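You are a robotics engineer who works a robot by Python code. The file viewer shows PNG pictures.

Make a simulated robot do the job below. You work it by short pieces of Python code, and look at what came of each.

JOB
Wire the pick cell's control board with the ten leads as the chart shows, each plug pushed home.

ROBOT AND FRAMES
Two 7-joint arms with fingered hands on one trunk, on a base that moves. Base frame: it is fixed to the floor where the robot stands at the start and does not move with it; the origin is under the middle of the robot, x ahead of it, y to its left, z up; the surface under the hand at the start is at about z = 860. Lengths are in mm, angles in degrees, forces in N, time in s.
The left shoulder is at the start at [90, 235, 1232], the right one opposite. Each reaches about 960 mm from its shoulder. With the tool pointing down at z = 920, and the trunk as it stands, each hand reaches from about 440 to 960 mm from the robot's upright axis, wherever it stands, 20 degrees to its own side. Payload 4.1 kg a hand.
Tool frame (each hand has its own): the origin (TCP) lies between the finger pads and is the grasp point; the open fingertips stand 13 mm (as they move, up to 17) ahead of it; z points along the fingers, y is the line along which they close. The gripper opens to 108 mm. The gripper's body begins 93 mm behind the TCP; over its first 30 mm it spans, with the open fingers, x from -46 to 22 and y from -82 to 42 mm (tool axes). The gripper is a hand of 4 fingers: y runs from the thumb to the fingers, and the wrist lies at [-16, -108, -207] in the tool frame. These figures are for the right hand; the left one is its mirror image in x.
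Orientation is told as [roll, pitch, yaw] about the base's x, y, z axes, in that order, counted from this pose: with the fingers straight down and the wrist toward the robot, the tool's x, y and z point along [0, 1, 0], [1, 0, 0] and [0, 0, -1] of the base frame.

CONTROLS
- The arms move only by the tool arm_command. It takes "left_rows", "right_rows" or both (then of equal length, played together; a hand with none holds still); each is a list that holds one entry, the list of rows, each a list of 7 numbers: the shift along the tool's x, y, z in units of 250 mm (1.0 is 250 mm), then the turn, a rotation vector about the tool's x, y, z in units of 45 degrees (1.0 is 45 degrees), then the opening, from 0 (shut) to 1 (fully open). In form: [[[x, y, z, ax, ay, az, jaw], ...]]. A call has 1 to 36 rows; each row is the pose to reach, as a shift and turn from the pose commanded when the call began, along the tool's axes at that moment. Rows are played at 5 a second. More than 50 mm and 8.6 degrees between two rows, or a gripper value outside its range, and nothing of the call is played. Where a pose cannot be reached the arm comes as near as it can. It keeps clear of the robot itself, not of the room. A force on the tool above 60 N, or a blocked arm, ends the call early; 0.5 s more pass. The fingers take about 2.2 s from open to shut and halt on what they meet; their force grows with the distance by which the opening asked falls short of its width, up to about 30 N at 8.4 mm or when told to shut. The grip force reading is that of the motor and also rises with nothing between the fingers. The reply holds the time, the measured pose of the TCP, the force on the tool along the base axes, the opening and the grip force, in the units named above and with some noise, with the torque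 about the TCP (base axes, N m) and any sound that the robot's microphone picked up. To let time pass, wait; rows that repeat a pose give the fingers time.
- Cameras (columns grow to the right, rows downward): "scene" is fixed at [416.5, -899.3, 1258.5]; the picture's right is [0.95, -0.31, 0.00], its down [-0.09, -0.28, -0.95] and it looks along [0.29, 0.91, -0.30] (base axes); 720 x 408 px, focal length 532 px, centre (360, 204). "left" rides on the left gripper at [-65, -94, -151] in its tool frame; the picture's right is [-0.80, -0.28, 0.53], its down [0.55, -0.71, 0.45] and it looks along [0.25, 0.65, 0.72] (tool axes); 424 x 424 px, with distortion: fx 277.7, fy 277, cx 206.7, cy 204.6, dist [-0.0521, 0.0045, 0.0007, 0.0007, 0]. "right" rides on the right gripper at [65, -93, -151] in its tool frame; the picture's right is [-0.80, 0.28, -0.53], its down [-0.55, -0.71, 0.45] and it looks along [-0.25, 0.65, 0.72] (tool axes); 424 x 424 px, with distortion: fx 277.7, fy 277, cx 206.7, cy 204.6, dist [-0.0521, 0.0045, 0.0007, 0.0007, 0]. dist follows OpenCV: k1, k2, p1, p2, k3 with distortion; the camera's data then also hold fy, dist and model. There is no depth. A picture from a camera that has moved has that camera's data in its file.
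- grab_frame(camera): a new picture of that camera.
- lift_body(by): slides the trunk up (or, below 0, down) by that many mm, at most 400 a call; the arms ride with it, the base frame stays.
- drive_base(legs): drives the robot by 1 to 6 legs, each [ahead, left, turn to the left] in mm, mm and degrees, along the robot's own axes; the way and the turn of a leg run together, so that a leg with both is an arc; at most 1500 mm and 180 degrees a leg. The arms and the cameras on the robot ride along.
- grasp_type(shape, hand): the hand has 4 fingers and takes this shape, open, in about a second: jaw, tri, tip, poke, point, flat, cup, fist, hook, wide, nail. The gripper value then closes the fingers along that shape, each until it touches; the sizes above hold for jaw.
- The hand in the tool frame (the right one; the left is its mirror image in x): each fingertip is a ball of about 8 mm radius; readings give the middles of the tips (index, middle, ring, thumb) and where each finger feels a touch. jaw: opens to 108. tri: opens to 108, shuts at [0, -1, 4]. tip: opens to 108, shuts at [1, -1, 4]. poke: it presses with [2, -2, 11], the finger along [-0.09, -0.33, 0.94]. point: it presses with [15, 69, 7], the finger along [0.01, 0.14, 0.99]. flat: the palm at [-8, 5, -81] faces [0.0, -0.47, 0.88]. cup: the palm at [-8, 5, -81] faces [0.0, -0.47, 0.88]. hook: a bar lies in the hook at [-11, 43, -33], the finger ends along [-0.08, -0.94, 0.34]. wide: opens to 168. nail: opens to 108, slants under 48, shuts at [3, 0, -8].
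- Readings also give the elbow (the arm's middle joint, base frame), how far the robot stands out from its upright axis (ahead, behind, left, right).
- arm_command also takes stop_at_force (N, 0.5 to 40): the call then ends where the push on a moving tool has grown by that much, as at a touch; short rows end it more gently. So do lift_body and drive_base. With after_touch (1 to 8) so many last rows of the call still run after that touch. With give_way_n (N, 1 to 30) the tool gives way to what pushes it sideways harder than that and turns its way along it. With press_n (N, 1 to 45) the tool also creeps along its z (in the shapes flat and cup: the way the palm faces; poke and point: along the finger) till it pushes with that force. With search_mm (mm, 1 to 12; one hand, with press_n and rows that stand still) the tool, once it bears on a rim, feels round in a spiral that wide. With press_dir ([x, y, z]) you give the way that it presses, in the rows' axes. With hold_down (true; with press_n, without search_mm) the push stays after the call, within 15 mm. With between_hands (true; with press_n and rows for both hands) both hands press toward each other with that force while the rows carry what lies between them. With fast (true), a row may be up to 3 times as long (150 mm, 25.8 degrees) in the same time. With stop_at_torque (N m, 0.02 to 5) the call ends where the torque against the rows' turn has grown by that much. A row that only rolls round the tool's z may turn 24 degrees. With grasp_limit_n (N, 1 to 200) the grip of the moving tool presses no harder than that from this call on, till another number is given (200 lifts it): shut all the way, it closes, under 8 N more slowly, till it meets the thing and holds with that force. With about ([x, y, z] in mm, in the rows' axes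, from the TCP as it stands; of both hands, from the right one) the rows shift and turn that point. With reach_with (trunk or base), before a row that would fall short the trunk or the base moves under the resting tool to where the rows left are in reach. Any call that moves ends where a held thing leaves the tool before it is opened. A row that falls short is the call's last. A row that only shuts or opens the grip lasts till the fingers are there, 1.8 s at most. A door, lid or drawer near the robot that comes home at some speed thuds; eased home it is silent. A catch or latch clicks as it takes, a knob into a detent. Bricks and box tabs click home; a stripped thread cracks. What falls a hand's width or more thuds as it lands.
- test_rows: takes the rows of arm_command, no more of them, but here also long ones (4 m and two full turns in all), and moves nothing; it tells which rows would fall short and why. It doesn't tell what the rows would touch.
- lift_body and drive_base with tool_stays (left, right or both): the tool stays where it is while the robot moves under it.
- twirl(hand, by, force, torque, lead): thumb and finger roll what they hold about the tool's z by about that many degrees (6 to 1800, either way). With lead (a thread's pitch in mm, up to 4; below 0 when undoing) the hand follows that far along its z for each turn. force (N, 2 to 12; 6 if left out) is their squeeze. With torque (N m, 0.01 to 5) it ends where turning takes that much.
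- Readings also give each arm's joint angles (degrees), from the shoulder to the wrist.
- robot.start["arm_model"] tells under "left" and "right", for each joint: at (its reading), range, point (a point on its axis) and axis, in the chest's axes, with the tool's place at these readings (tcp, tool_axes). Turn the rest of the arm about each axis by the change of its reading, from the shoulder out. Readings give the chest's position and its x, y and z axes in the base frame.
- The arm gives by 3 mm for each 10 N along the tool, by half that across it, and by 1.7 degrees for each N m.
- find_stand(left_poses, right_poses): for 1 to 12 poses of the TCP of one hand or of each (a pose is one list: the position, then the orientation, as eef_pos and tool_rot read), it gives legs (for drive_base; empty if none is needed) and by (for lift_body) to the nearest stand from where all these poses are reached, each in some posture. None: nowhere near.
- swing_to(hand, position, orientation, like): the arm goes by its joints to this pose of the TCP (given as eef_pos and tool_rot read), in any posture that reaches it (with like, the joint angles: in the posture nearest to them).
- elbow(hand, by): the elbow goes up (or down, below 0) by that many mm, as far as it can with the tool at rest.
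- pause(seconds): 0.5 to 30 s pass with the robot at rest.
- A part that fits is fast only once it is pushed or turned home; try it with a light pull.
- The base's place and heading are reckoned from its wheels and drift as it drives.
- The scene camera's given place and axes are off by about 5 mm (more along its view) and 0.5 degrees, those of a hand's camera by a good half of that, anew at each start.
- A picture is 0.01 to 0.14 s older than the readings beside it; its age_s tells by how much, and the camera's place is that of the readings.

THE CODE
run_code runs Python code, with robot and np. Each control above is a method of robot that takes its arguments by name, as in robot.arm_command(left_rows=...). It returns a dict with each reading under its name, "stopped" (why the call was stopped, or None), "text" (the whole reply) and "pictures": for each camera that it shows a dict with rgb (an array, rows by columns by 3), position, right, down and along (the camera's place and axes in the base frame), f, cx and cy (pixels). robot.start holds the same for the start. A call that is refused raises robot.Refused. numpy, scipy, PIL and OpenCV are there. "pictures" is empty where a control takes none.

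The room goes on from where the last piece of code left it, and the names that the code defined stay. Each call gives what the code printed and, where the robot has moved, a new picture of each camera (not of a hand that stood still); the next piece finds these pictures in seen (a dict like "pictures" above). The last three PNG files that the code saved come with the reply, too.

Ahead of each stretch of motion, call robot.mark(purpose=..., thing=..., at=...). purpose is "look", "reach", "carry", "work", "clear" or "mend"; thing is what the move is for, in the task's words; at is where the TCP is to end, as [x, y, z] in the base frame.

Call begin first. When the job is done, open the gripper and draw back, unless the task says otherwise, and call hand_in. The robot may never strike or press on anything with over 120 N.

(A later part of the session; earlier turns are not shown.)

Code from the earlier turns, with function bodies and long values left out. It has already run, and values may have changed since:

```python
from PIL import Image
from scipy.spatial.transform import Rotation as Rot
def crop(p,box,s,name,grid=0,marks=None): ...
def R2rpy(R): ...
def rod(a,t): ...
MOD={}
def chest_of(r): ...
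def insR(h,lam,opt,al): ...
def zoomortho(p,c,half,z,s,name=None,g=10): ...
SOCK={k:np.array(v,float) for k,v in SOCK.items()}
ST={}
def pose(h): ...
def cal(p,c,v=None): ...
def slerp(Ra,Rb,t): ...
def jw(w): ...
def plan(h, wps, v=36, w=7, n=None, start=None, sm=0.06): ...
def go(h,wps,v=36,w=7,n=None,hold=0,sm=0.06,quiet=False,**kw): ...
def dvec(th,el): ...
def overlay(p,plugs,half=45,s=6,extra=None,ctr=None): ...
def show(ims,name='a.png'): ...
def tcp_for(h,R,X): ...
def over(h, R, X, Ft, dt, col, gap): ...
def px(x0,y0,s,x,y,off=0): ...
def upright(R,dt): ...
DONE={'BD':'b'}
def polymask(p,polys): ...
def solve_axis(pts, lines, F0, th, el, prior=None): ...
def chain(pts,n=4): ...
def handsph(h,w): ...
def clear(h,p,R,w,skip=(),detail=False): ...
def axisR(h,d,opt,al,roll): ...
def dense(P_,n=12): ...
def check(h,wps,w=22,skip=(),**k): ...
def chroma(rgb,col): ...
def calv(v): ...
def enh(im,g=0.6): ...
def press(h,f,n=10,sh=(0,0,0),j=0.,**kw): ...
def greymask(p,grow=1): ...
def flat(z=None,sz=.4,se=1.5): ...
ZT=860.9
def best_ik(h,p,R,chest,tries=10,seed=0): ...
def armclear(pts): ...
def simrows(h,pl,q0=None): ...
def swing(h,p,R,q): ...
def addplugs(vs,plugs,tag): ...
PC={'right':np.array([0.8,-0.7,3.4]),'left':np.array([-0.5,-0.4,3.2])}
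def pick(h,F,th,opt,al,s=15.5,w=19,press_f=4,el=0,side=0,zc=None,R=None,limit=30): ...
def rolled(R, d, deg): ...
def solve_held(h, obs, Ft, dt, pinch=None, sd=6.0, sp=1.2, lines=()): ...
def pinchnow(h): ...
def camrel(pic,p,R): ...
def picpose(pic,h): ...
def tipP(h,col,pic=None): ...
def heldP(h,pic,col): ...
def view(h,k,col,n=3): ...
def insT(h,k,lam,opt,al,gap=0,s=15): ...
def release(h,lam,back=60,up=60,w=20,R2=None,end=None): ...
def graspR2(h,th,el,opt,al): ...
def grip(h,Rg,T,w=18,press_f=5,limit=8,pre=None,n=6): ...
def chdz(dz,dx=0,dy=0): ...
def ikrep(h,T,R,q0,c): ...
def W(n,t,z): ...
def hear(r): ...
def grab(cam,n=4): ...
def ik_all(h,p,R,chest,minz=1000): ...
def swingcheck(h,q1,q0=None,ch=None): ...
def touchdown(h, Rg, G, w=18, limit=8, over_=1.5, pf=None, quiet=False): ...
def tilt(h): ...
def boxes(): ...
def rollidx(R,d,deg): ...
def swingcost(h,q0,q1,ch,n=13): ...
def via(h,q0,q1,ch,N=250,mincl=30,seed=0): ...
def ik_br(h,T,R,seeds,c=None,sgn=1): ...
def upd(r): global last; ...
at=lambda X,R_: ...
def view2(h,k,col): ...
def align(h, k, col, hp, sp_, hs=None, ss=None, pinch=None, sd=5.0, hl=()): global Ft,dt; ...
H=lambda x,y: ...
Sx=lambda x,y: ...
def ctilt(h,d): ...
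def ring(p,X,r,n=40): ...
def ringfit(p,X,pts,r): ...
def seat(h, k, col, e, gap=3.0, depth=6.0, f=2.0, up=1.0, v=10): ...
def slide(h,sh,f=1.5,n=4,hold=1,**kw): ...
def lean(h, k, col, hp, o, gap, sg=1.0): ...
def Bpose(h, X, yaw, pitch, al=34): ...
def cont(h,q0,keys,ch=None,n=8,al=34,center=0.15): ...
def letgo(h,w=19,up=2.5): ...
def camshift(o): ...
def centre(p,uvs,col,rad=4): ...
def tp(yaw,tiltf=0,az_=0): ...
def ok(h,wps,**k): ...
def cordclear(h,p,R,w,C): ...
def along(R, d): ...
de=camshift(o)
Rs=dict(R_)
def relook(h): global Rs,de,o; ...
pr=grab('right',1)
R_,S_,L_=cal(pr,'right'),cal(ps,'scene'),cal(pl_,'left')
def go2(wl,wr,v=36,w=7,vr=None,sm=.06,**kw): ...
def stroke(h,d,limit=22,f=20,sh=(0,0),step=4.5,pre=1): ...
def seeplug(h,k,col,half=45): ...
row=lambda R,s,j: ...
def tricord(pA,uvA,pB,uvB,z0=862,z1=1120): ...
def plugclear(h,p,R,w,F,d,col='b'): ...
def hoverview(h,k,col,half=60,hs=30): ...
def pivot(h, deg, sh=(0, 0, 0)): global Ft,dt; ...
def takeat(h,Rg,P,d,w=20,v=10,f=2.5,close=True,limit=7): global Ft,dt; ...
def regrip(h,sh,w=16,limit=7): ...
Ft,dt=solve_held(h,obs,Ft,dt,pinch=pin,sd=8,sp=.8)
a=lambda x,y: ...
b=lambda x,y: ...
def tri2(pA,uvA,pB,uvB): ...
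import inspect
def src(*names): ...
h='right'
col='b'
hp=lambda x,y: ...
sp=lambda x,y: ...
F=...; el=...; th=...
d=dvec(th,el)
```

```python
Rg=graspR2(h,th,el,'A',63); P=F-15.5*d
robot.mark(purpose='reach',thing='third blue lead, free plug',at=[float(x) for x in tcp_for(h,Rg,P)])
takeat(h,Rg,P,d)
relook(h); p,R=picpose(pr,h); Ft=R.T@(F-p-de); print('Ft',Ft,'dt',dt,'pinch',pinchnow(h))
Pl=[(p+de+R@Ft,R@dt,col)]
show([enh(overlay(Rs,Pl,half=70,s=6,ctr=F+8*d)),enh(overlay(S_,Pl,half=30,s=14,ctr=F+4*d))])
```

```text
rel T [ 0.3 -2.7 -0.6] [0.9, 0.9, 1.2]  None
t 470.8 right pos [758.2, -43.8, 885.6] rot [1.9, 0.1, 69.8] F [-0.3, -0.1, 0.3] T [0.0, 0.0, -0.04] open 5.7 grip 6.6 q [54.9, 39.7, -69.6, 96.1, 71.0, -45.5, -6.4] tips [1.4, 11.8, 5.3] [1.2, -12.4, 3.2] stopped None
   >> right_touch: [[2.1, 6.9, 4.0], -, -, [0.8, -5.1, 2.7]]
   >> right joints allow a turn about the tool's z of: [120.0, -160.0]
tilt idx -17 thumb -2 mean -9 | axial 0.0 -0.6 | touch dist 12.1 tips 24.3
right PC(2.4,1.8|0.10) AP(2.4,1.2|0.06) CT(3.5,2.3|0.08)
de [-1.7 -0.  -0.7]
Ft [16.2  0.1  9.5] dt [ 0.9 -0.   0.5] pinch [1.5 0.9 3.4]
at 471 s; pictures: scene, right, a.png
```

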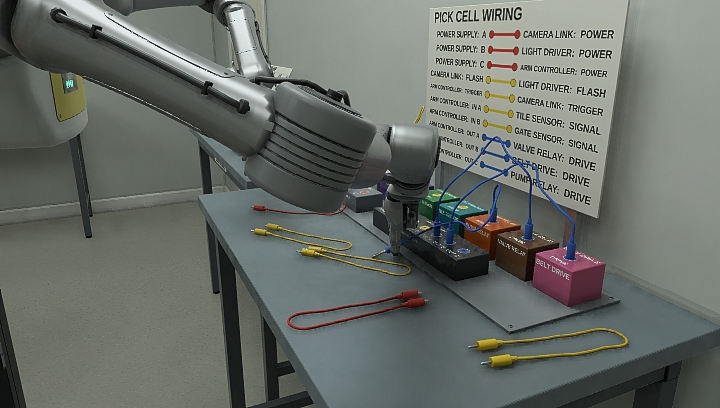

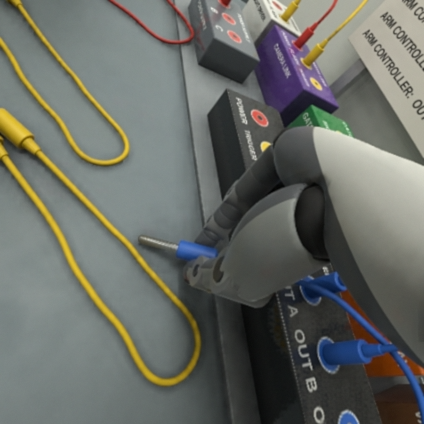

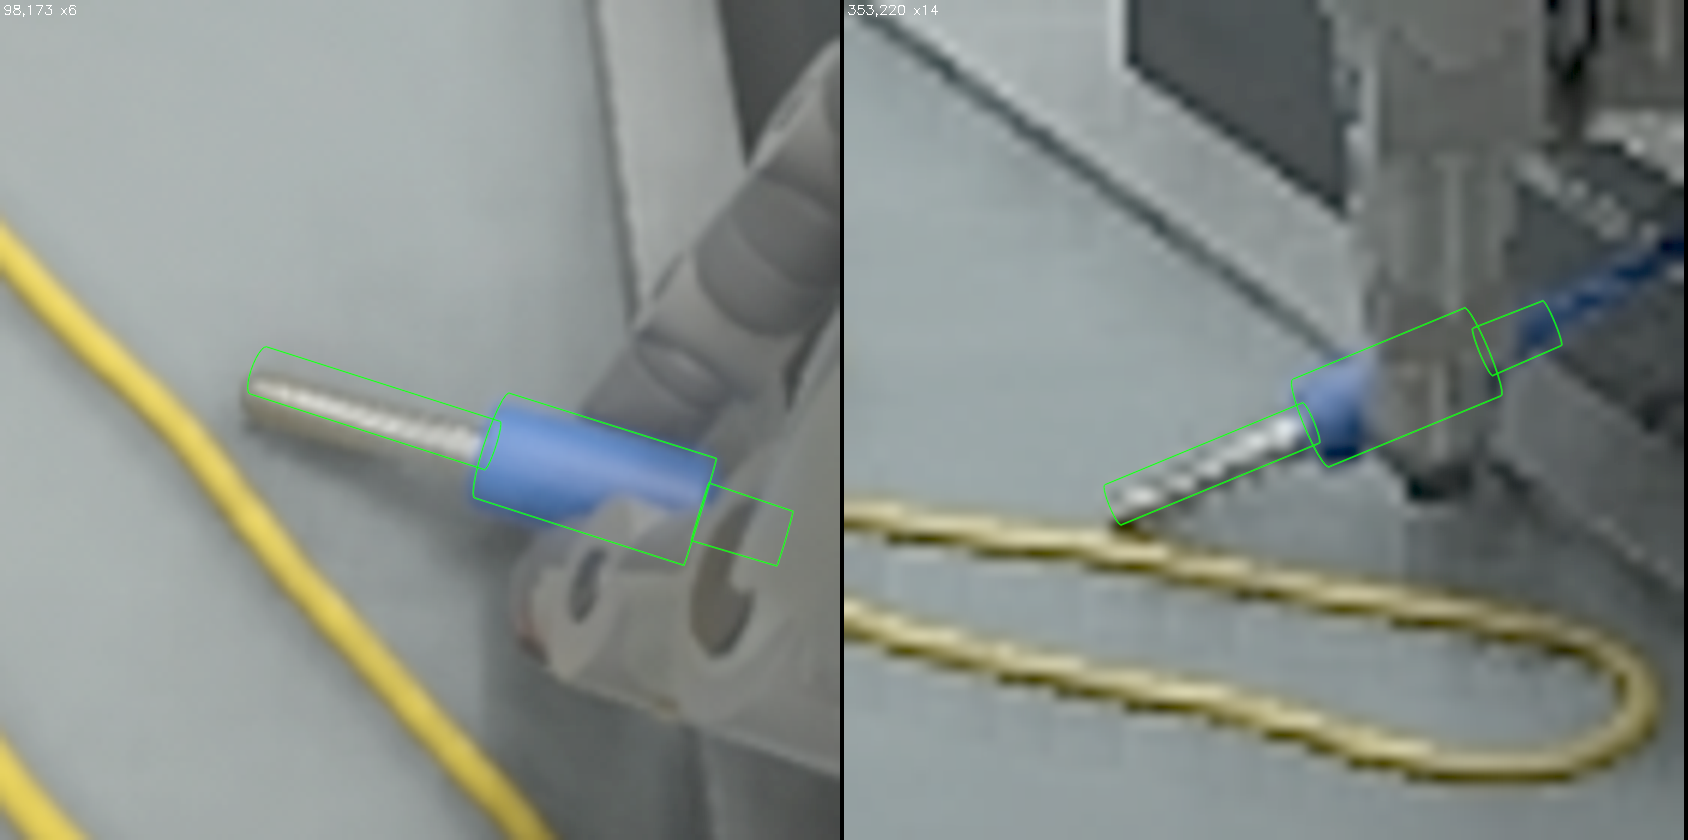

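```python
hp=lambda x,y:px(98,173,6,x,y); sp=lambda x,y:px(353,220,14,x,y,844)
PP=(p+de,R)
Ft,dt=solve_held(h,[(Rs,PP,0,hp(487,458),.7),(Rs,PP,29,hp(250,398),.8),(S_,PP,0,sp(1312,425),.6),(S_,PP,29,sp(1113,508),.7)],Ft,dt,pinchnow(h))
lam=200
Ri=upright(insR(h,lam,'A',63),dt); Ti=over(h,Ri,SOCK['AOC'],Ft,dt,col,10)
p0,R0=pose(h)
Rm=slerp(R0,Ri,.3); Rm2=slerp(R0,Ri,.7)
wps=[(p0+[4,-6,45],slerp(R0,Ri,.15),0.),(np.array([775,-95,965]),slerp(R0,Ri,.55),0.),(Ti+[-25,-3,10],slerp(R0,Ri,.95),0.),(Ti,Ri,0.)]
print(Ti,R2rpy(Ri)); pl=plan(h,wps,v=24,w=6); simrows(h,pl)
for a,b,j in pl[::2]: print(a.round(),clear(h,a,b,8,(),True),(a+b@(Ft+29*dt)).round())
ok(h,wps,v=24,w=6)
```

```text
F [15.7 -1.2  9.9] d [89.8 -8.8 43.1] dang [-1.4  5.1] sd [0.4 0.6 0.8 2.2 1.8] res [ 0.7 -0.2 -0.6 -0.4  0.2  0.5  0.1  0.6 -0.2  0.8 -0.1 -0.2  0.1  0.3  0.2 -0.5]
[ 842.4 -146.3  964.1] [-30.  -62.4  55.5]
sim: q [54, 58, -86, 95, 43, 15, -44] worst 0 minmarg 28 arm 70 maxstep 90 elbow [ 469. -504. 1209.]
[758. -44. 887.] (4.8, 'cordAOA', [-26.0, -50.0, -139.0]) [732. -78. 866.]
[759. -45. 893.] (13.5, 'cordAOA', [-28.0, -40.0, -132.0]) [728. -73. 872.]
[760. -46. 901.] (23.0, 'ctrl', [0.0, -15.0, -11.0]) [724. -68. 878.]
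[760. -47. 909.] (26.9, 'ctrl', [1.0, -14.0, -4.0]) [722. -61. 885.]
[761. -48. 917.] (29.6, 'ctrl', [1.0, 11.0, 2.0]) [722. -54. 891.]
[762. -49. 925.] (29.7, 'ctrl', [1.0, 11.0, 2.0]) [723. -47. 898.]
[764. -56. 935.] (32.5, 'ctrl', [1.0, 16.0, 5.0]) [728. -50. 905.]
[769. -72. 948.] (37.0, 'cordAOA', [-28.0, 29.0, -38.0]) [738. -68. 912.]
[774. -90. 960.] (45.3, 'cordAOA', [-28.0, 29.0, -38.0]) [750. -87. 919.]
[ 786. -109.  967.] (41.5, 'cordAOB', [1.0, -12.0, 2.0]) [ 770. -108.  923.]
[ 803. -130.  971.] (29.0, 'cordAOB', [1.0, 11.0, 2.0]) [ 794. -129.  924.]
[ 825. -145.  970.] (19.5, 'cordAOB', [1.0, 16.0, 5.0]) [ 824. -144.  922.]
[ 842. -146.  964.] (17.7, 'cordAOB', [3.0, 20.0, -10.0]) [ 844. -145.  917.]
25 rows: every row is in reach
at 471 s; pictures: scene
```

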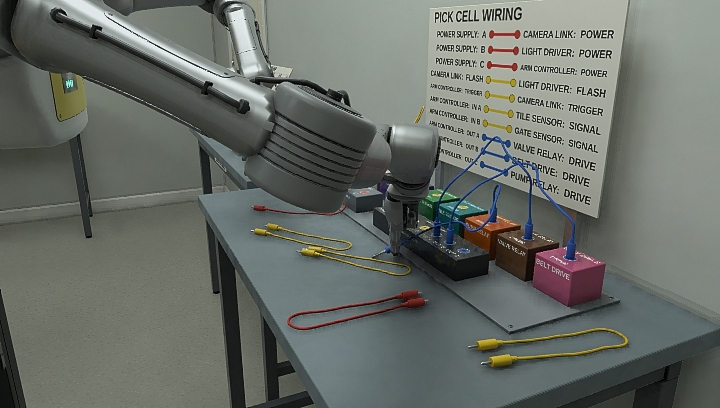

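```python
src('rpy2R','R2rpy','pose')
R0=np.array([[0,1,0],[1,0,0],[0,0,-1.]])
print(pose(h), R2rpy(pose(h)[1]))
# which globals do my helpers read?
import types,builtins
used=set()
for n,f in list(globals().items()):
    if isinstance(f,types.FunctionType) and f.__globals__ is globals():
        import dis
        def gl(c):
            s={i.argval for i in dis.get_instructions(c) if i.opname=='LOAD_GLOBAL'}
            for k_ in c.co_consts:
                if isinstance(k_,types.CodeType): s|=gl(k_)
            return s
        used|=gl(f.__code__)
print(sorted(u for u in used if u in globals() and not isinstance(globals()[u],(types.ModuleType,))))
```

```text
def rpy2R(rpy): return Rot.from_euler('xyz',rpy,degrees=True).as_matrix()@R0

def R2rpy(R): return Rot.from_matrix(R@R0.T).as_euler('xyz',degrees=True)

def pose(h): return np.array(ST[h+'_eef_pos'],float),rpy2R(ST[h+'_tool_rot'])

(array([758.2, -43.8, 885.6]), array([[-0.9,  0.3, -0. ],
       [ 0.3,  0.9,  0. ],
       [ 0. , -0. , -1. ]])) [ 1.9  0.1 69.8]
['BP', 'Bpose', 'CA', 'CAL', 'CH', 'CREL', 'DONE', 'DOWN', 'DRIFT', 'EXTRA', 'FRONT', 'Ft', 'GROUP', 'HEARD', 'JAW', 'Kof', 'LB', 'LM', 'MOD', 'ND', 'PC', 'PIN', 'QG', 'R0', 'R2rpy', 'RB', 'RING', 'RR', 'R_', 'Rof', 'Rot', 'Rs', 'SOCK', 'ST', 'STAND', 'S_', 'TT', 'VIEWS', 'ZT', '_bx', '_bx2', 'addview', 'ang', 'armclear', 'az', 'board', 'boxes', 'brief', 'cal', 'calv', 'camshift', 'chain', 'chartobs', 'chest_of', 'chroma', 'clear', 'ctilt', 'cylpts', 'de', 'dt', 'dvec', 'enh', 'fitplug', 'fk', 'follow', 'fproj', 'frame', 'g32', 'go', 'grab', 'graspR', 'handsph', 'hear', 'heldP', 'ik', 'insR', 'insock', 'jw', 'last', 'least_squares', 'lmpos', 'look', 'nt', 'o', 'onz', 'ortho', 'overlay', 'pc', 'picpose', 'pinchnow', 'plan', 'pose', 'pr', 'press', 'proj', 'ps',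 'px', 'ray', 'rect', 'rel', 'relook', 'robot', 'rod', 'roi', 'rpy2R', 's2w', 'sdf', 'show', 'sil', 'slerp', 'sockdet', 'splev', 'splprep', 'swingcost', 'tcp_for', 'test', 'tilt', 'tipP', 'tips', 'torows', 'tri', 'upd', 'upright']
at 471 s; pictures: none, as the robot has not moved
```

```python
_R00=np.array([[0,1,0],[1,0,0],[0,0,-1.]])
def rpy2R(rpy): return Rot.from_euler('xyz',rpy,degrees=True).as_matrix()@_R00
def R2rpy(R): return Rot.from_matrix(R@_R00.T).as_euler('xyz',degrees=True)
lam=200
Ri=upright(insR(h,lam,'A',63),dt); Ti=over(h,Ri,SOCK['AOC'],Ft,dt,col,10)
pa,Ra=pose(h)
wps=[(pa+[4,-6,45],slerp(Ra,Ri,.15),0.),(np.array([775,-95,965]),slerp(Ra,Ri,.55),0.),(Ti+[-25,-3,10],slerp(Ra,Ri,.95),0.),(Ti,Ri,0.)]
print(Ti,R2rpy(Ri)); pl=plan(h,wps,v=24,w=6); simrows(h,pl)
for a,b,j in pl[::2]: print(a.round(),clear(h,a,b,8,(),True),(a+b@(Ft+29*dt)).round())
ok(h,wps,v=24,w=6)
```

```text
[ 842.4 -146.3  964.1] [-64.4  -5.  110.1]
sim: q [56, 58, -88, 96, 48, 16, -49] worst 0 minmarg 32 arm 77 maxstep 7 elbow [ 473. -503. 1217.]
[759. -45. 891.] (12.6, 'ctrl', [-28.0, 29.0, -38.0]) [718. -34. 869.]
[762. -51. 925.] (27.3, 'ctrl', [1.0, 16.0, 5.0]) [725. -43. 897.]
[767. -66. 943.] (36.2, 'cordAOA', [-28.0, 21.0, -39.0]) [734. -61. 909.]
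[772. -83. 956.] (41.7, 'cordAOA', [-28.0, 29.0, -38.0]) [745. -80. 917.]
[ 780. -101.  965.] (46.6, 'cordAOB', [1.0, -12.0, 2.0]) [760. -99. 922.]
[ 795. -121.  969.] (33.9, 'cordAOB', [1.0, 11.0, 2.0]) [ 783. -120.  923.]
[ 812. -140.  972.] (24.7, 'cordAOB', [1.0, 16.0, 5.0]) [ 808. -140.  925.]
[ 838. -146.  966.] (17.4, 'cordAOB', [1.0, 16.0, 5.0]) [ 839. -145.  918.]
16 rows: every row is in reach
at 471 s; pictures: scene
```

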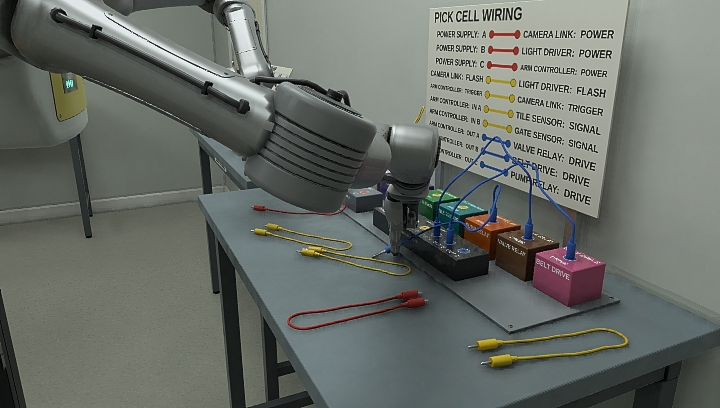

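```python
robot.mark(purpose='carry',thing='third blue lead, plug to ARM CONTROLLER: OUT C',at=[float(x) for x in Ti])
go(h,wps,v=24,w=6); ctilt(h,dt); hoverview(h,'AOC',col)
```

```text
t 474.5 right pos [842.1, -147.1, 963.9] rot [-64.1, -4.9, 110.0] F [-0.2, -0.4, -0.4] T [0.03, -0.02, 0.0] open 6.4 grip 7.6 q [54.4, 58.2, -86.0, 96.6, 45.6, 14.3, -47.5] tips [1.4, 11.8, 5.3] [1.2, -12.4, 3.2] stopped None
   >> right_touch: [[0.8, 7.3, 3.3], -, -, [0.6, -5.0, 3.1]]
   >> right joints allow a turn about the tool's z of: [220.0, -250.0]
   err [-0.3 -0.8 -0.2] ang 0.3
tilt idx -19 thumb 1 mean -9 | axial -1.0 -1.2 | touch dist 12.3 tips 24.3
right AIB(0.9,3.9|0.18)
de [ 0.5 -0.3 -0.7]
tip-sock [-0.9  1.9 11.2]
at 475 s; pictures: scene, right, a.png
```

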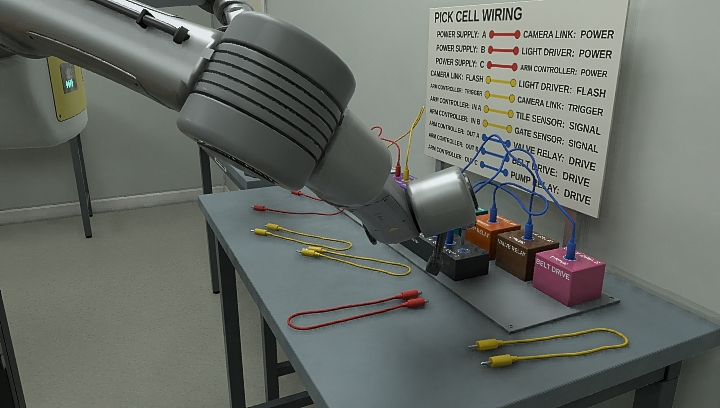

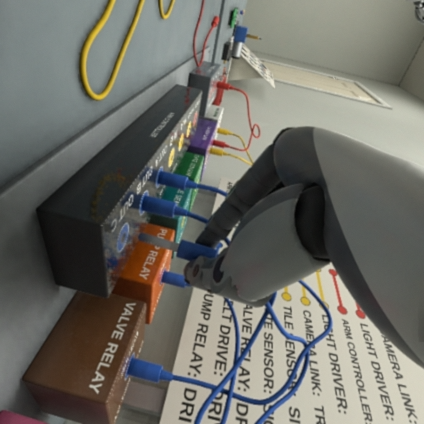

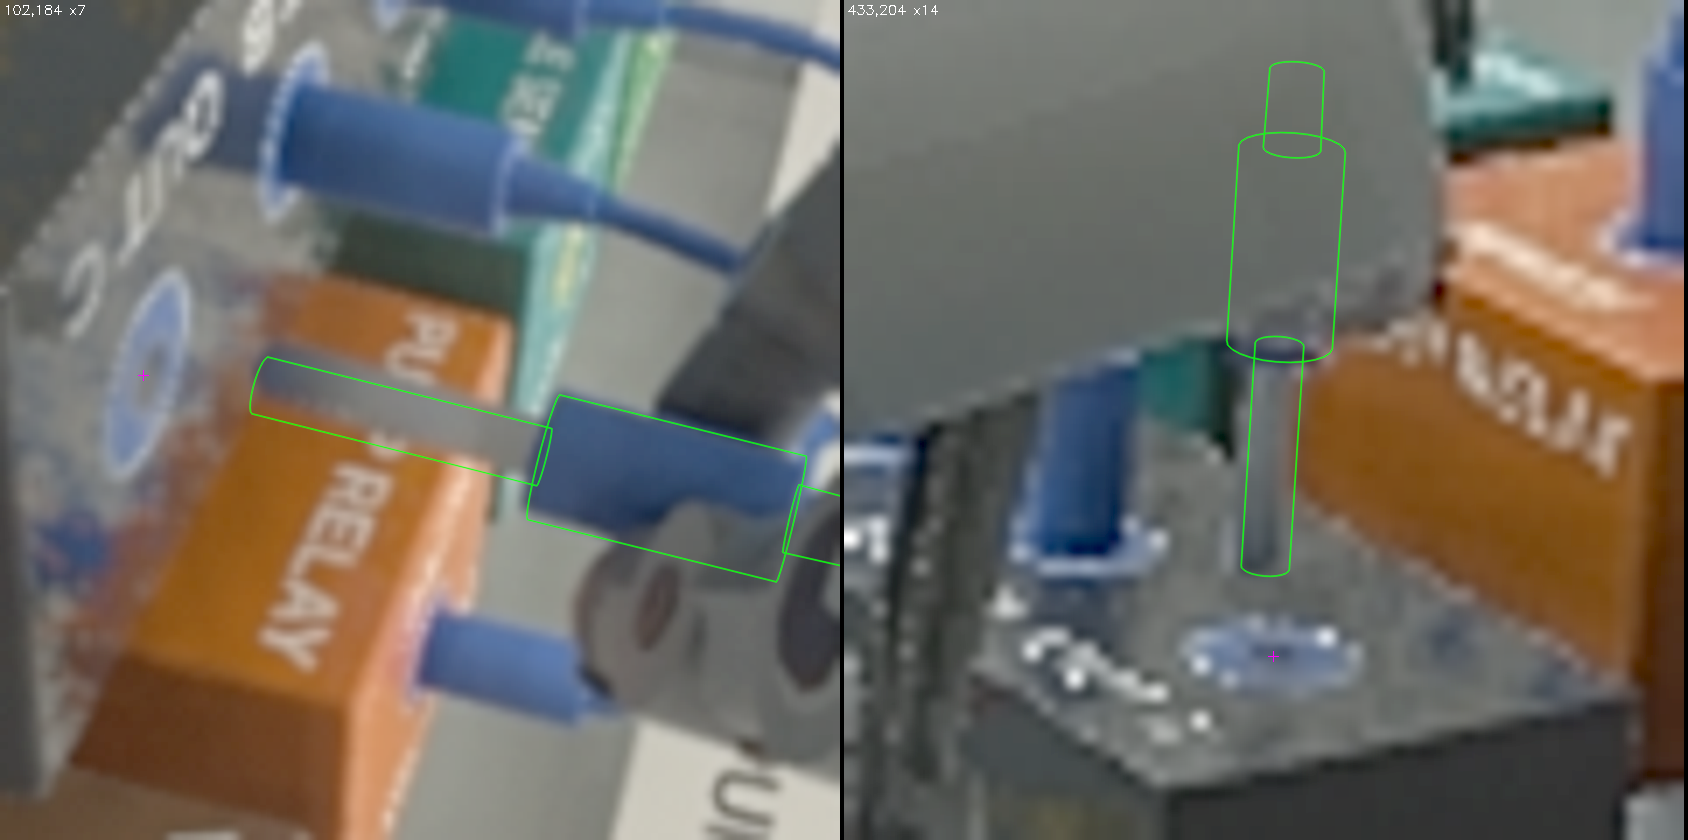

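```python
hp=lambda x,y:px(102,184,7,x,y); sp=lambda x,y:px(433,204,14,x,y,844)
k='AOC'
e=align(h,k,col,[(29,hp(256,376),.7),(0,hp(541,455),.6)],[(29,sp(1256,574),.5),(2,sp(1273,364),.6)],hs=hp(149,374),ss=sp(1272,655))
robot.mark(purpose='work',thing='third blue lead, plug into ARM CONTROLLER: OUT C',at=[float(x) for x in pose(h)[0]+e-[0,0,29]])
seat(h,k,col,e,gap=3,depth=12,f=3)
```

```text
e [  3.2  -0.4 -10.7] sd [1.4 1.8 0.6] dir [ -3.9  -2.7 -99.9] delta [ 0.3 -0.9 -1. ] maxres 0.7
t 477.3 right pos [844.3, -147.4, 943.1] rot [-66.7, -5.5, 110.1] F [0.1, -0.2, 0.4] T [0.01, -0.03, 0.01] open 6.5 grip 6.3 q [51.2, 55.9, -84.8, 92.8, 44.6, 17.9, -50.1] tips [1.4, 11.8, 5.3] [0.2, -12.2, 2.8] stopped stopped in row 5 (right hand): the force on the tool changed by as much as was asked; the commanded pose now lies on the row's line, as far along as the tool got
   >> right_touch: [[1.6, 7.3, 3.9], -, -, [1.5, -5.9, 3.0]]
   >> right joints allow a turn about the tool's z of: [220.0, -250.0]
   >> stopped in row 5 (right hand): the force on the tool changed by as much as was asked; the commanded pose now lies on the row's line, as far along as the tool got
tip below surface 10.0 lateral [0.8 1.4]
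tilt idx -17 thumb -3 mean -10 | axial 0.1 0.7 | touch dist 13.2 tips 24.2
at 477 s; pictures: scene, right
```

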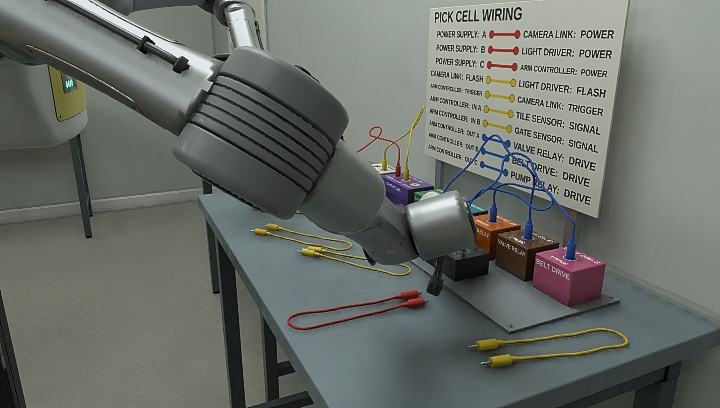

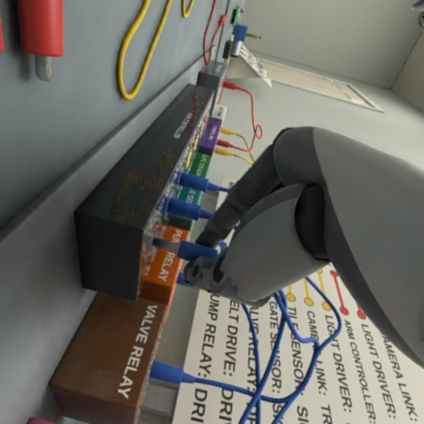

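```python
p,R=pose(h); print('cam',p+R@np.array([65,-93,-151.]))
for deg in (0,10,20):
    pin=pinchnow(h); R2=rod(R[:,1],np.radians(deg))@R
    if R2[2,2]>R[2,2]: R2=rod(R[:,1],-np.radians(deg))@R
    T=p+R@pin-R2@pin-[0,0,24]; print(deg,clear(h,T,R2,8,('ctrl',),True),clear(h,T,R2,8,(),True),T+R2@np.array([65,-93,-151.]))
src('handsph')
```

```text
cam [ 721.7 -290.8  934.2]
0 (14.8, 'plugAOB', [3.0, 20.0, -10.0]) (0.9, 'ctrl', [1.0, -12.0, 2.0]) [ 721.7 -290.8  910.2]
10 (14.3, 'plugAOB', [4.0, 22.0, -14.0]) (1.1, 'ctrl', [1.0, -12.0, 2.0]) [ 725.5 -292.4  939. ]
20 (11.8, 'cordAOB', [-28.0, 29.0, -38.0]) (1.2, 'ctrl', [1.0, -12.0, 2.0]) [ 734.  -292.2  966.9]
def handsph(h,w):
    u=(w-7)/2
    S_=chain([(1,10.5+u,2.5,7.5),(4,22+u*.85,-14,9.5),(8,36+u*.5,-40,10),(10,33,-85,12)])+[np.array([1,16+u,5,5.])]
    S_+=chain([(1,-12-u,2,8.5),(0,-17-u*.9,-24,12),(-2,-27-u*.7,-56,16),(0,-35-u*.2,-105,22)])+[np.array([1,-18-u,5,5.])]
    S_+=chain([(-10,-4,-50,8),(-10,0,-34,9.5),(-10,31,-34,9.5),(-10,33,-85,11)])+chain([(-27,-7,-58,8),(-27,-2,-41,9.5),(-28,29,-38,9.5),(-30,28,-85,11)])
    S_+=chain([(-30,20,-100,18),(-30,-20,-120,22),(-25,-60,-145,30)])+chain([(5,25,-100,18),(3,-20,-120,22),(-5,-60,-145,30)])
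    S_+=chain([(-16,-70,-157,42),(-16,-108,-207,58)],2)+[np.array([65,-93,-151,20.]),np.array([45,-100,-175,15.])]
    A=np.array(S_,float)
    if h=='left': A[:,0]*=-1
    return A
at 477 s; pictures: none, as the robot has not moved
```

```python
pivot(h,10); stroke(h,26,limit=23,f=20)
```

```text
!! heard: snap
t 480.4 right pos [845.1, -145.3, 923.3] rot [-57.1, -5.5, 110.4] F [1.1, -1.6, 12.3] T [-0.05, -0.04, -0.02] open 5.9 grip 23.2 q [60.7, 54.9, -97.7, 89.1, 43.7, 19.7, -37.3] tips [0.9, 11.0, 4.1] [0.6, -10.2, 2.8] stopped None
   >> right_touch: [[0.8, 7.5, 3.1], -, -, [1.4, -5.9, 3.6]]
   >> right joints allow a turn about the tool's z of: [230.0, -80.0]
   >> heard: snap
moved [ -0.7   2.7 -18.7]
tilt idx -13 thumb 3 mean -5 | axial -0.3 0.7 | touch dist 13.4 tips 21.2
at 480 s; pictures: scene, right
```

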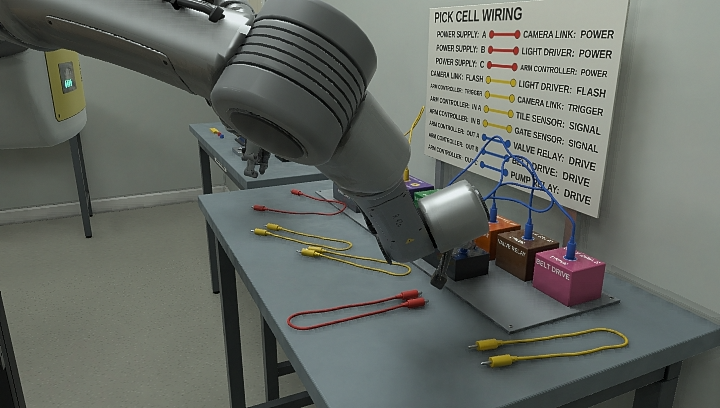

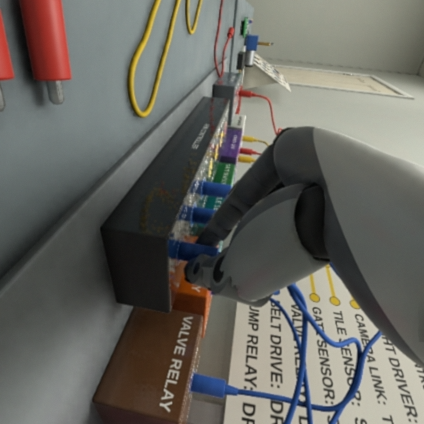

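```python
DONE['AOC']='b'; print(DONE)
pa,Ra=pose(h); Rp=rpy2R([0,0,87]); Pp=np.array([745,-385,1065.])
wps=[(pa+[0,0,6]-Ra[:,2]*45,Ra,jw(20)),(pa+[-60,-70,85],slerp(Ra,Rp,.3),jw(24)),(Pp,Rp,jw(24))]
pl=plan(h,wps,start=(pa+[0,0,4.5],Ra,jw(20))); simrows(h,pl)
for a,b,j in pl[::2]: print(a.round(),clear(h,a,b,20,(),True))
if ok(h,wps):
    robot.mark(purpose='clear',thing='third blue lead, plug in ARM CONTROLLER: OUT C',at=[float(x) for x in Pp])
    letgo(h,20,up=4.5); go(h,wps)
```

```text
{'BD': 'b', 'AOB': 'b', 'LF': 'y', 'CF': 'y', 'PA': 'r', 'CP': 'r', 'VR': 'b', 'PR': 'b', 'AOA': 'b', 'AOC': 'b'}
sim: q [102, 70, -145, 77, 1, 57, 61] worst 6 minmarg 2 arm 131 maxstep 18 elbow [ 465. -501. 1445.]
[ 839. -148.  933.] (2.1, 'plugAOC', [1.0, 17.0, 2.0])
[ 804. -176.  969.] (35.5, 'cordAOC', [1.0, 17.0, 2.0])
[ 785. -219. 1007.] (72.5, 'cordAOC', [1.0, 22.0, 5.0])
[ 771. -274. 1028.] (124.4, 'cordAOC', [1.0, 22.0, 5.0])
[ 758. -329. 1046.] (172.7, 'table', [1.0, -18.0, 2.0])
[ 747. -378. 1063.] (190.0, 'table', [1.0, -18.0, 2.0])
13 rows: every row is in reach
released [0.1, -0.9, -0.7] None
t 485.4 right pos [745.0, -382.6, 1064.5] rot [-0.1, -0.1, 86.7] F [0.2, 0.3, 0.1] T [-0.04, 0.03, -0.04] open 23.5 grip 0.1 q [103.6, 70.3, -146.3, 79.3, 1.4, 55.8, 60.6] tips [-1.0, 18.6, 3.6] [-1.0, -21.0, 2.9] stopped None
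   >> right joints allow a turn about the tool's z of: [50.0, -270.0]
   err [-0.   2.4 -0.5] ang 0.3
at 485 s; pictures: scene, right
```

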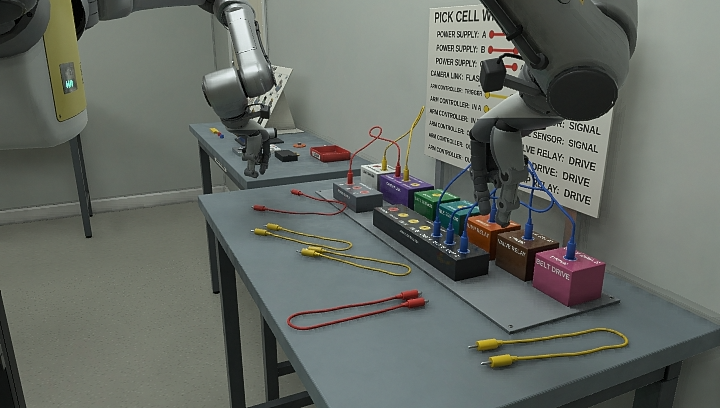

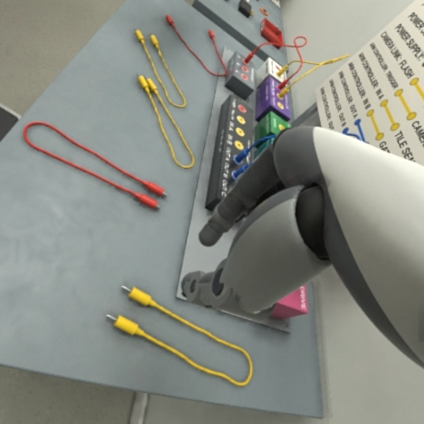

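```python
relook('right'); RsR=Rs; pl_=grab('left',3); L_=cal(pl_,'left')
a=enh(zoomortho(S_,(660,60),200,ZT+5,2.1,g=50)); b=enh(zoomortho(RsR,(660,60),200,ZT+5,2.1,g=50))
show([a,b]); show([enh(np.array(Image.fromarray(L_['rgb']).resize((848,848),Image.BICUBIC))),enh(crop(S_,(240,170,600,330),3,'c.png'))],'b.png')
```

```text
right AP(0.9,5.1|0.18) AT(0.4,4.6|0.09) AIA(0.5,4.5|0.05) AIB(0.6,4.2|0.04) CT(1.5,5.7|0.18)
de [ 0.3 -1.3 -1.9]
at 485 s; pictures: a.png, c.png, b.png
```

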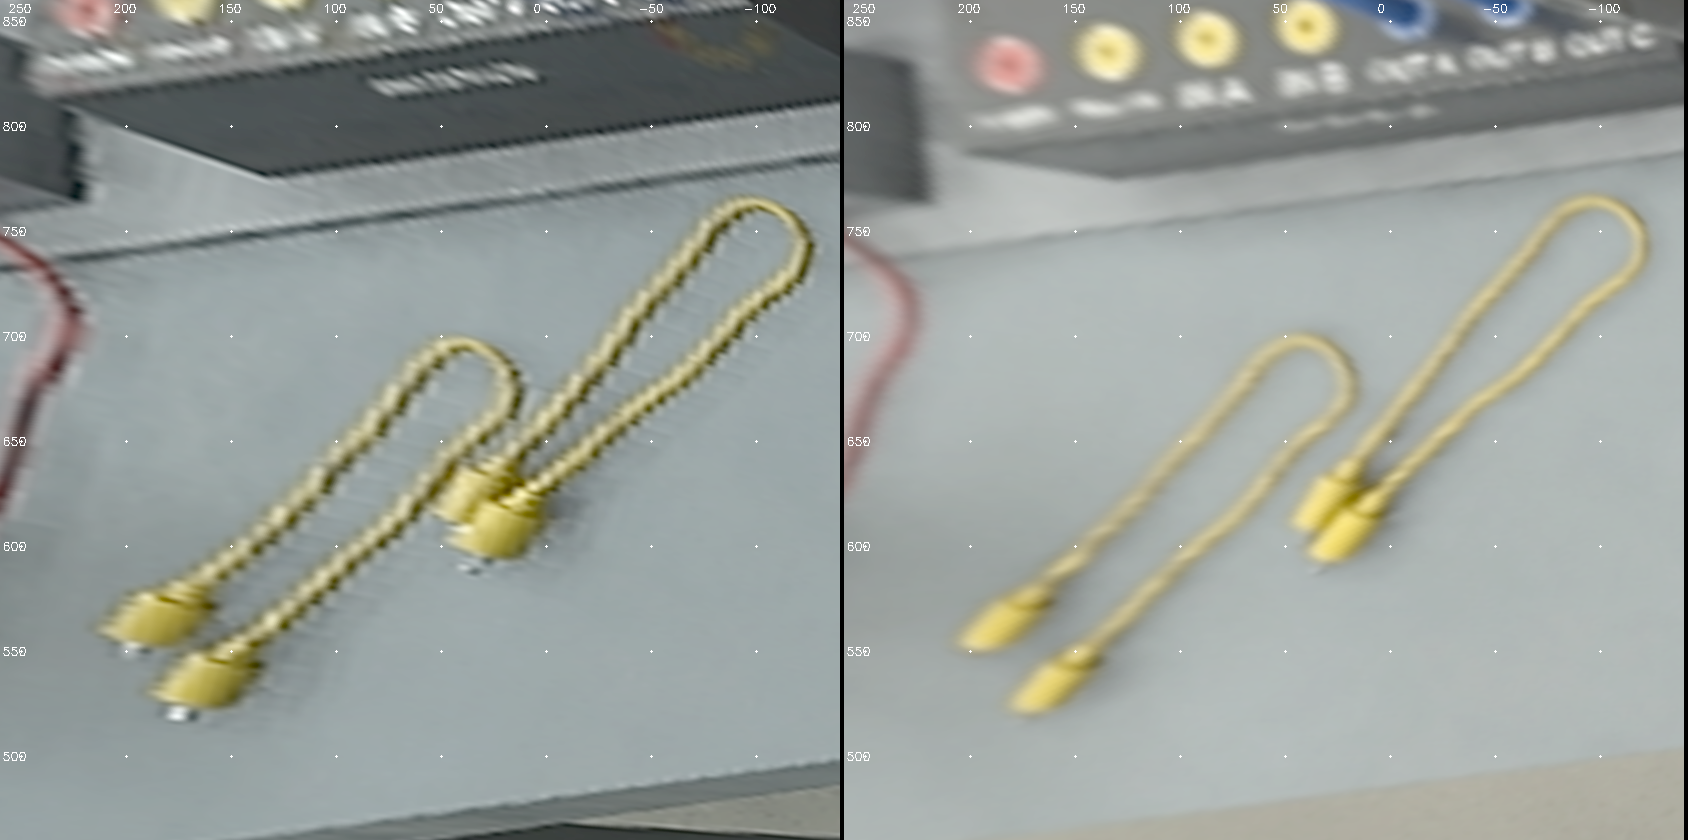

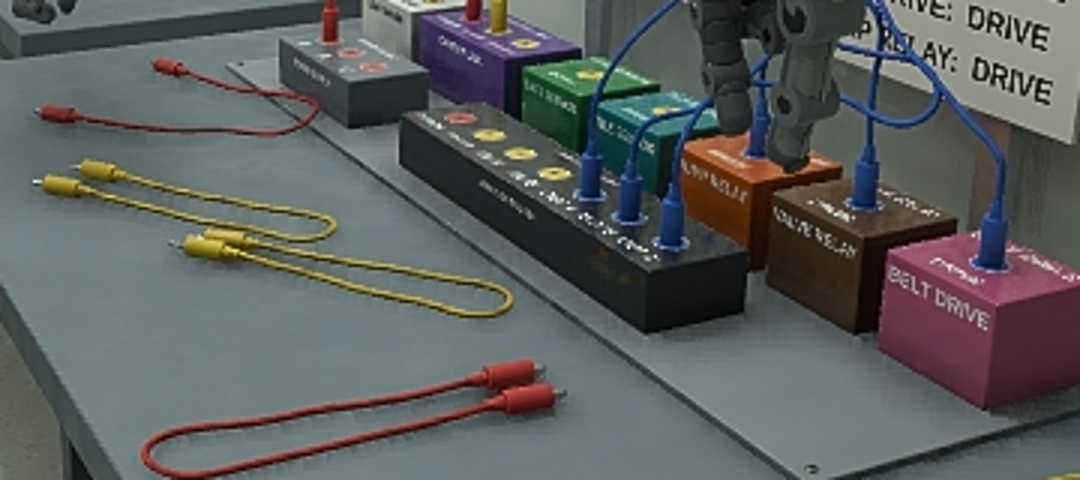

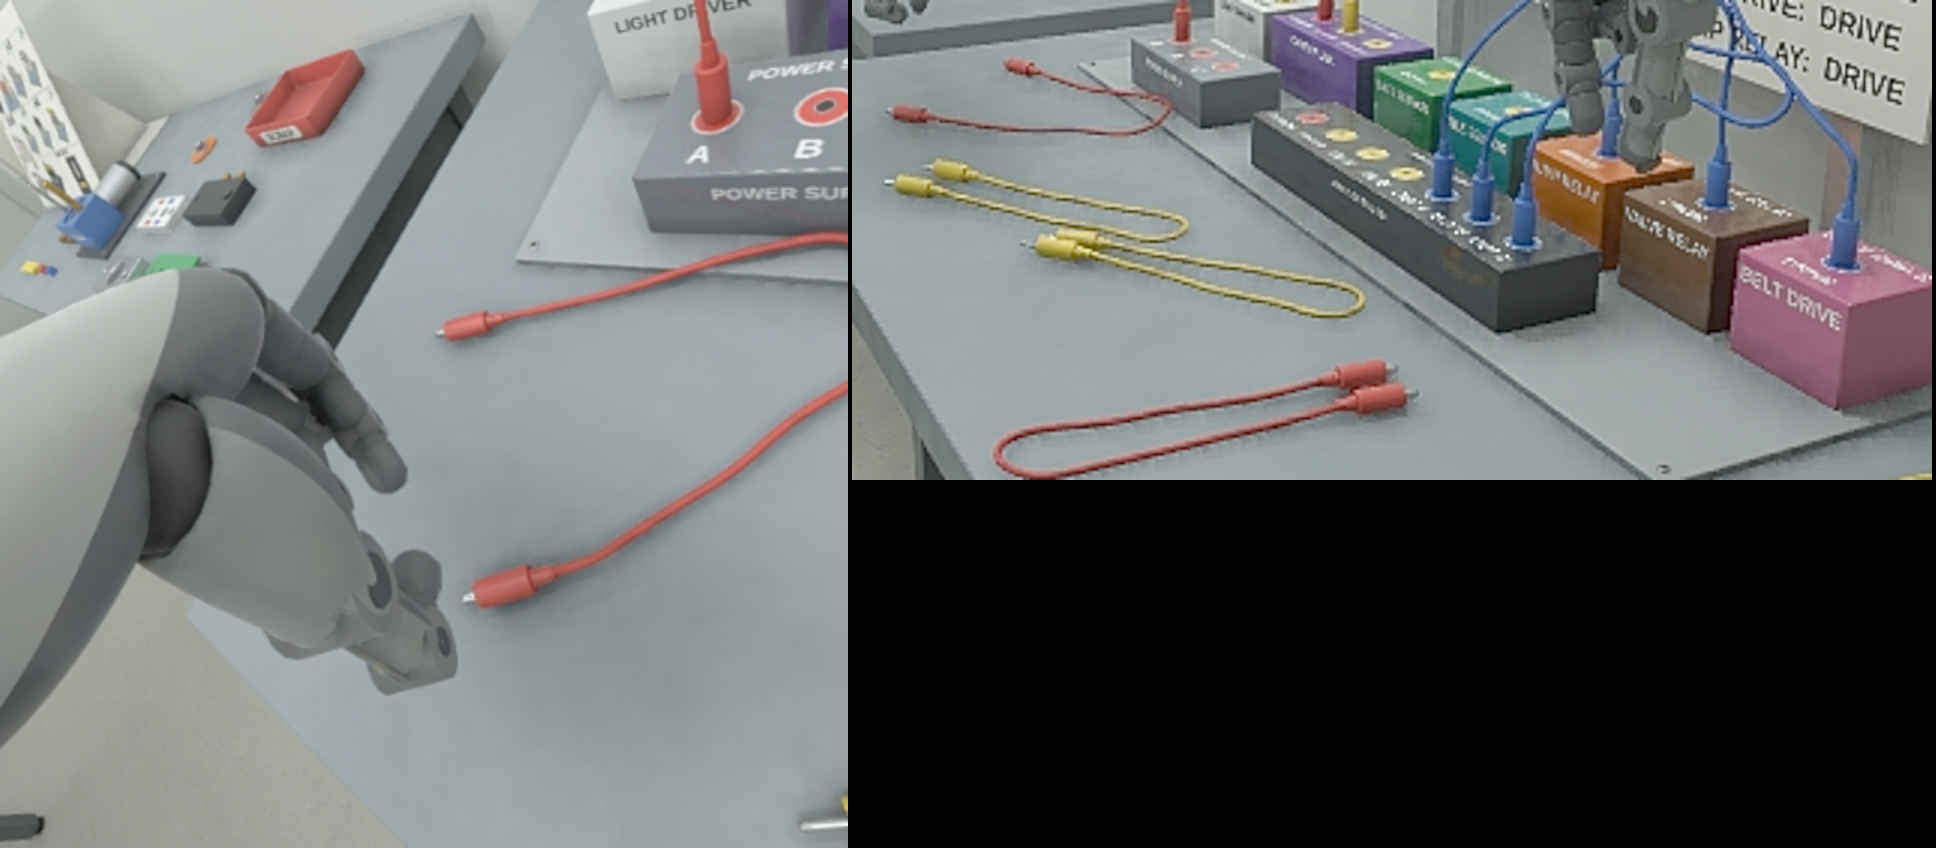

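```python
h='left'; col='y'
a=enh(zoomortho(RsR,(630,5),60,ZT+6,7,g=10)); b=enh(zoomortho(S_,(630,5),60,ZT+6,7,g=10)); show([a,b])
ch=chest_of(ST); q0=np.array(ST['left_joint angles'])
T,R=Bpose(h,[608,18,868],143,0); print(T,R2rpy(R),clear(h,T,R,20,('table',),True),'cam',T+R@np.array([-65,-94,-151.]))
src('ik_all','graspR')
for q in ik_all(h,T,R,ch)[:8]: print(q)
```

```text
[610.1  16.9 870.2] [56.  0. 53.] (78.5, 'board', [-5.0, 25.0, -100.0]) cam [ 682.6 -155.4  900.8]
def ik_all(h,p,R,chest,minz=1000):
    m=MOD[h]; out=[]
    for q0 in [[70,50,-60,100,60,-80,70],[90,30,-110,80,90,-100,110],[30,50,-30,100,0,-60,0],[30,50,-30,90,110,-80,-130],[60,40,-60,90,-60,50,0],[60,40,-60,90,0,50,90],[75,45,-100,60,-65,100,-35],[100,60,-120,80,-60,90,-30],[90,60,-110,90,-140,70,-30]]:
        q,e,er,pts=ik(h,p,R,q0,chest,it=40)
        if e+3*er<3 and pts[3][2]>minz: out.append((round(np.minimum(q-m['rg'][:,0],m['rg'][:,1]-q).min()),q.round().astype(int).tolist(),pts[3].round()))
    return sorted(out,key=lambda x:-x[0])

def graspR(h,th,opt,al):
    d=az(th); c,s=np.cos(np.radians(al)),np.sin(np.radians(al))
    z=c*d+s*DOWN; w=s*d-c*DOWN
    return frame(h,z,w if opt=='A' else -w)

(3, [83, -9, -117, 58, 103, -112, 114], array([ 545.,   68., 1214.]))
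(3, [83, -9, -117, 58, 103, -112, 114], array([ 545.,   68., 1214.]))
at 485 s; pictures: a.png
```

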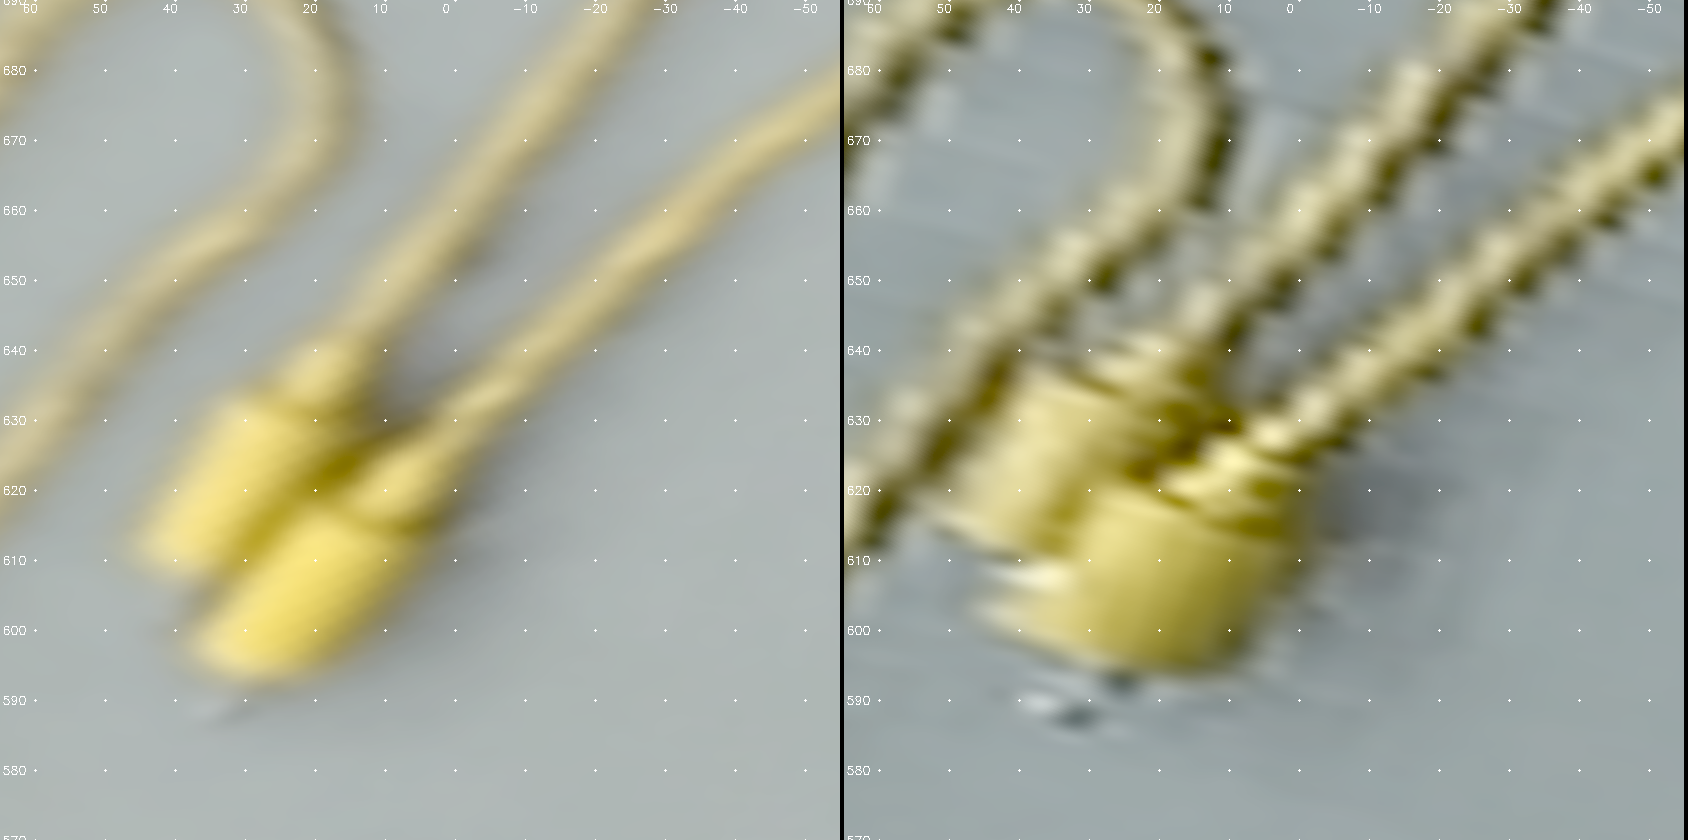

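```python
print(MOD['left']['rg'].tolist(), ch)
def chz(dz,dx=0,dy=0): 
    c=chest_of(ST); return (np.array(c[0])+[dx,dy,dz],)+tuple(c[1:])
for X in ([608,18,868],[535,156,868],[560,315,868]):
  for yaw in (128,136,144,152):
    out=[]
    for dz in (-80,0,100):
        T,R=Bpose('left',X,yaw,0); s=ik_all('left',T,R,chz(dz)); out.append((s[0][0],s[0][1]) if s else None)
    print(X,yaw,out)
```

```text
[[-66.0, 170.0], [-23.0, 147.0], [-147.0, 147.0], [2.0, 144.0], [-164.0, 164.0], [-115.0, 115.0], [-172.0, 172.0]] (array([ 130.9,   -0.2, 1306.6]), array([[ 1., -0.,  0.],
       [ 0.,  1., -0.],
       [-0.,  0.,  1.]]))
[608, 18, 868] 128 [(10, [100, -5, -120, 81, 107, -105, 114]), (7, [86, -8, -120, 69, 96, -108, 113]), (2, [60, -16, -112, 39, 64, -113, 97])]
[608, 18, 868] 136 [(7, [98, -5, -119, 75, 111, -108, 116]), (5, [84, -9, -119, 63, 100, -110, 113]), None]
[608, 18, 868] 144 [(5, [96, -4, -118, 70, 115, -110, 117]), (2, [82, -9, -117, 57, 103, -113, 115]), None]
[608, 18, 868] 152 [(3, [94, -3, -117, 66, 119, -112, 120]), None, None]
[535, 156, 868] 128 [(20, [102, 10, -125, 114, 103, -95, 132]), (16, [89, 8, -126, 105, 95, -99, 133]), (14, [72, 3, -125, 64, -101, 101, -75])]
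[535, 156, 868] 136 [(20, [101, 11, -124, 110, 108, -95, 133]), (17, [89, 9, -125, 101, 100, -98, 133]), (13, [71, 4, -123, 60, -97, 102, -75])]
[535, 156, 868] 144 [(19, [100, 13, -123, 107, 113, -96, 133]), (16, [88, 11, -124, 98, 105, -99, 134]), (12, [71, 7, -122, 81, 92, -103, 129])]
[535, 156, 868] 152 [(18, [98, 15, -122, 103, 117, -97, 134]), (16, [87, 12, -122, 94, 109, -99, 135]), (12, [71, 8, -120, 77, 97, -103, 130])]
[560, 315, 868] 128 [(17, [94, 32, -129, 101, -101, 98, -73]), (17, [83, 28, -127, 91, -106, 98, -74]), (19, [70, 23, -125, 76, -114, 96, -77])]
[560, 315, 868] 136 [(16, [92, 34, -127, 97, -96, 99, -74]), (17, [82, 29, -126, 87, -101, 98, -74]), (18, [69, 23, -123, 71, -109, 97, -78])]
[560, 315, 868] 144 [(15, [92, 36, -127, 116, 93, -100, 129]), (16, [81, 31, -125, 82, -97, 99, -74]), (18, [69, 24, -122, 66, -104, 97, -79])]
[560, 315, 868] 152 [(15, [92, 37, -125, 112, 99, -100, 129]), (15, [80, 32, -124, 78, -92, 100, -74]), (16, [67, 25, -119, 61, -100, 99, -79])]
at 485 s; pictures: none, as the robot has not moved
```

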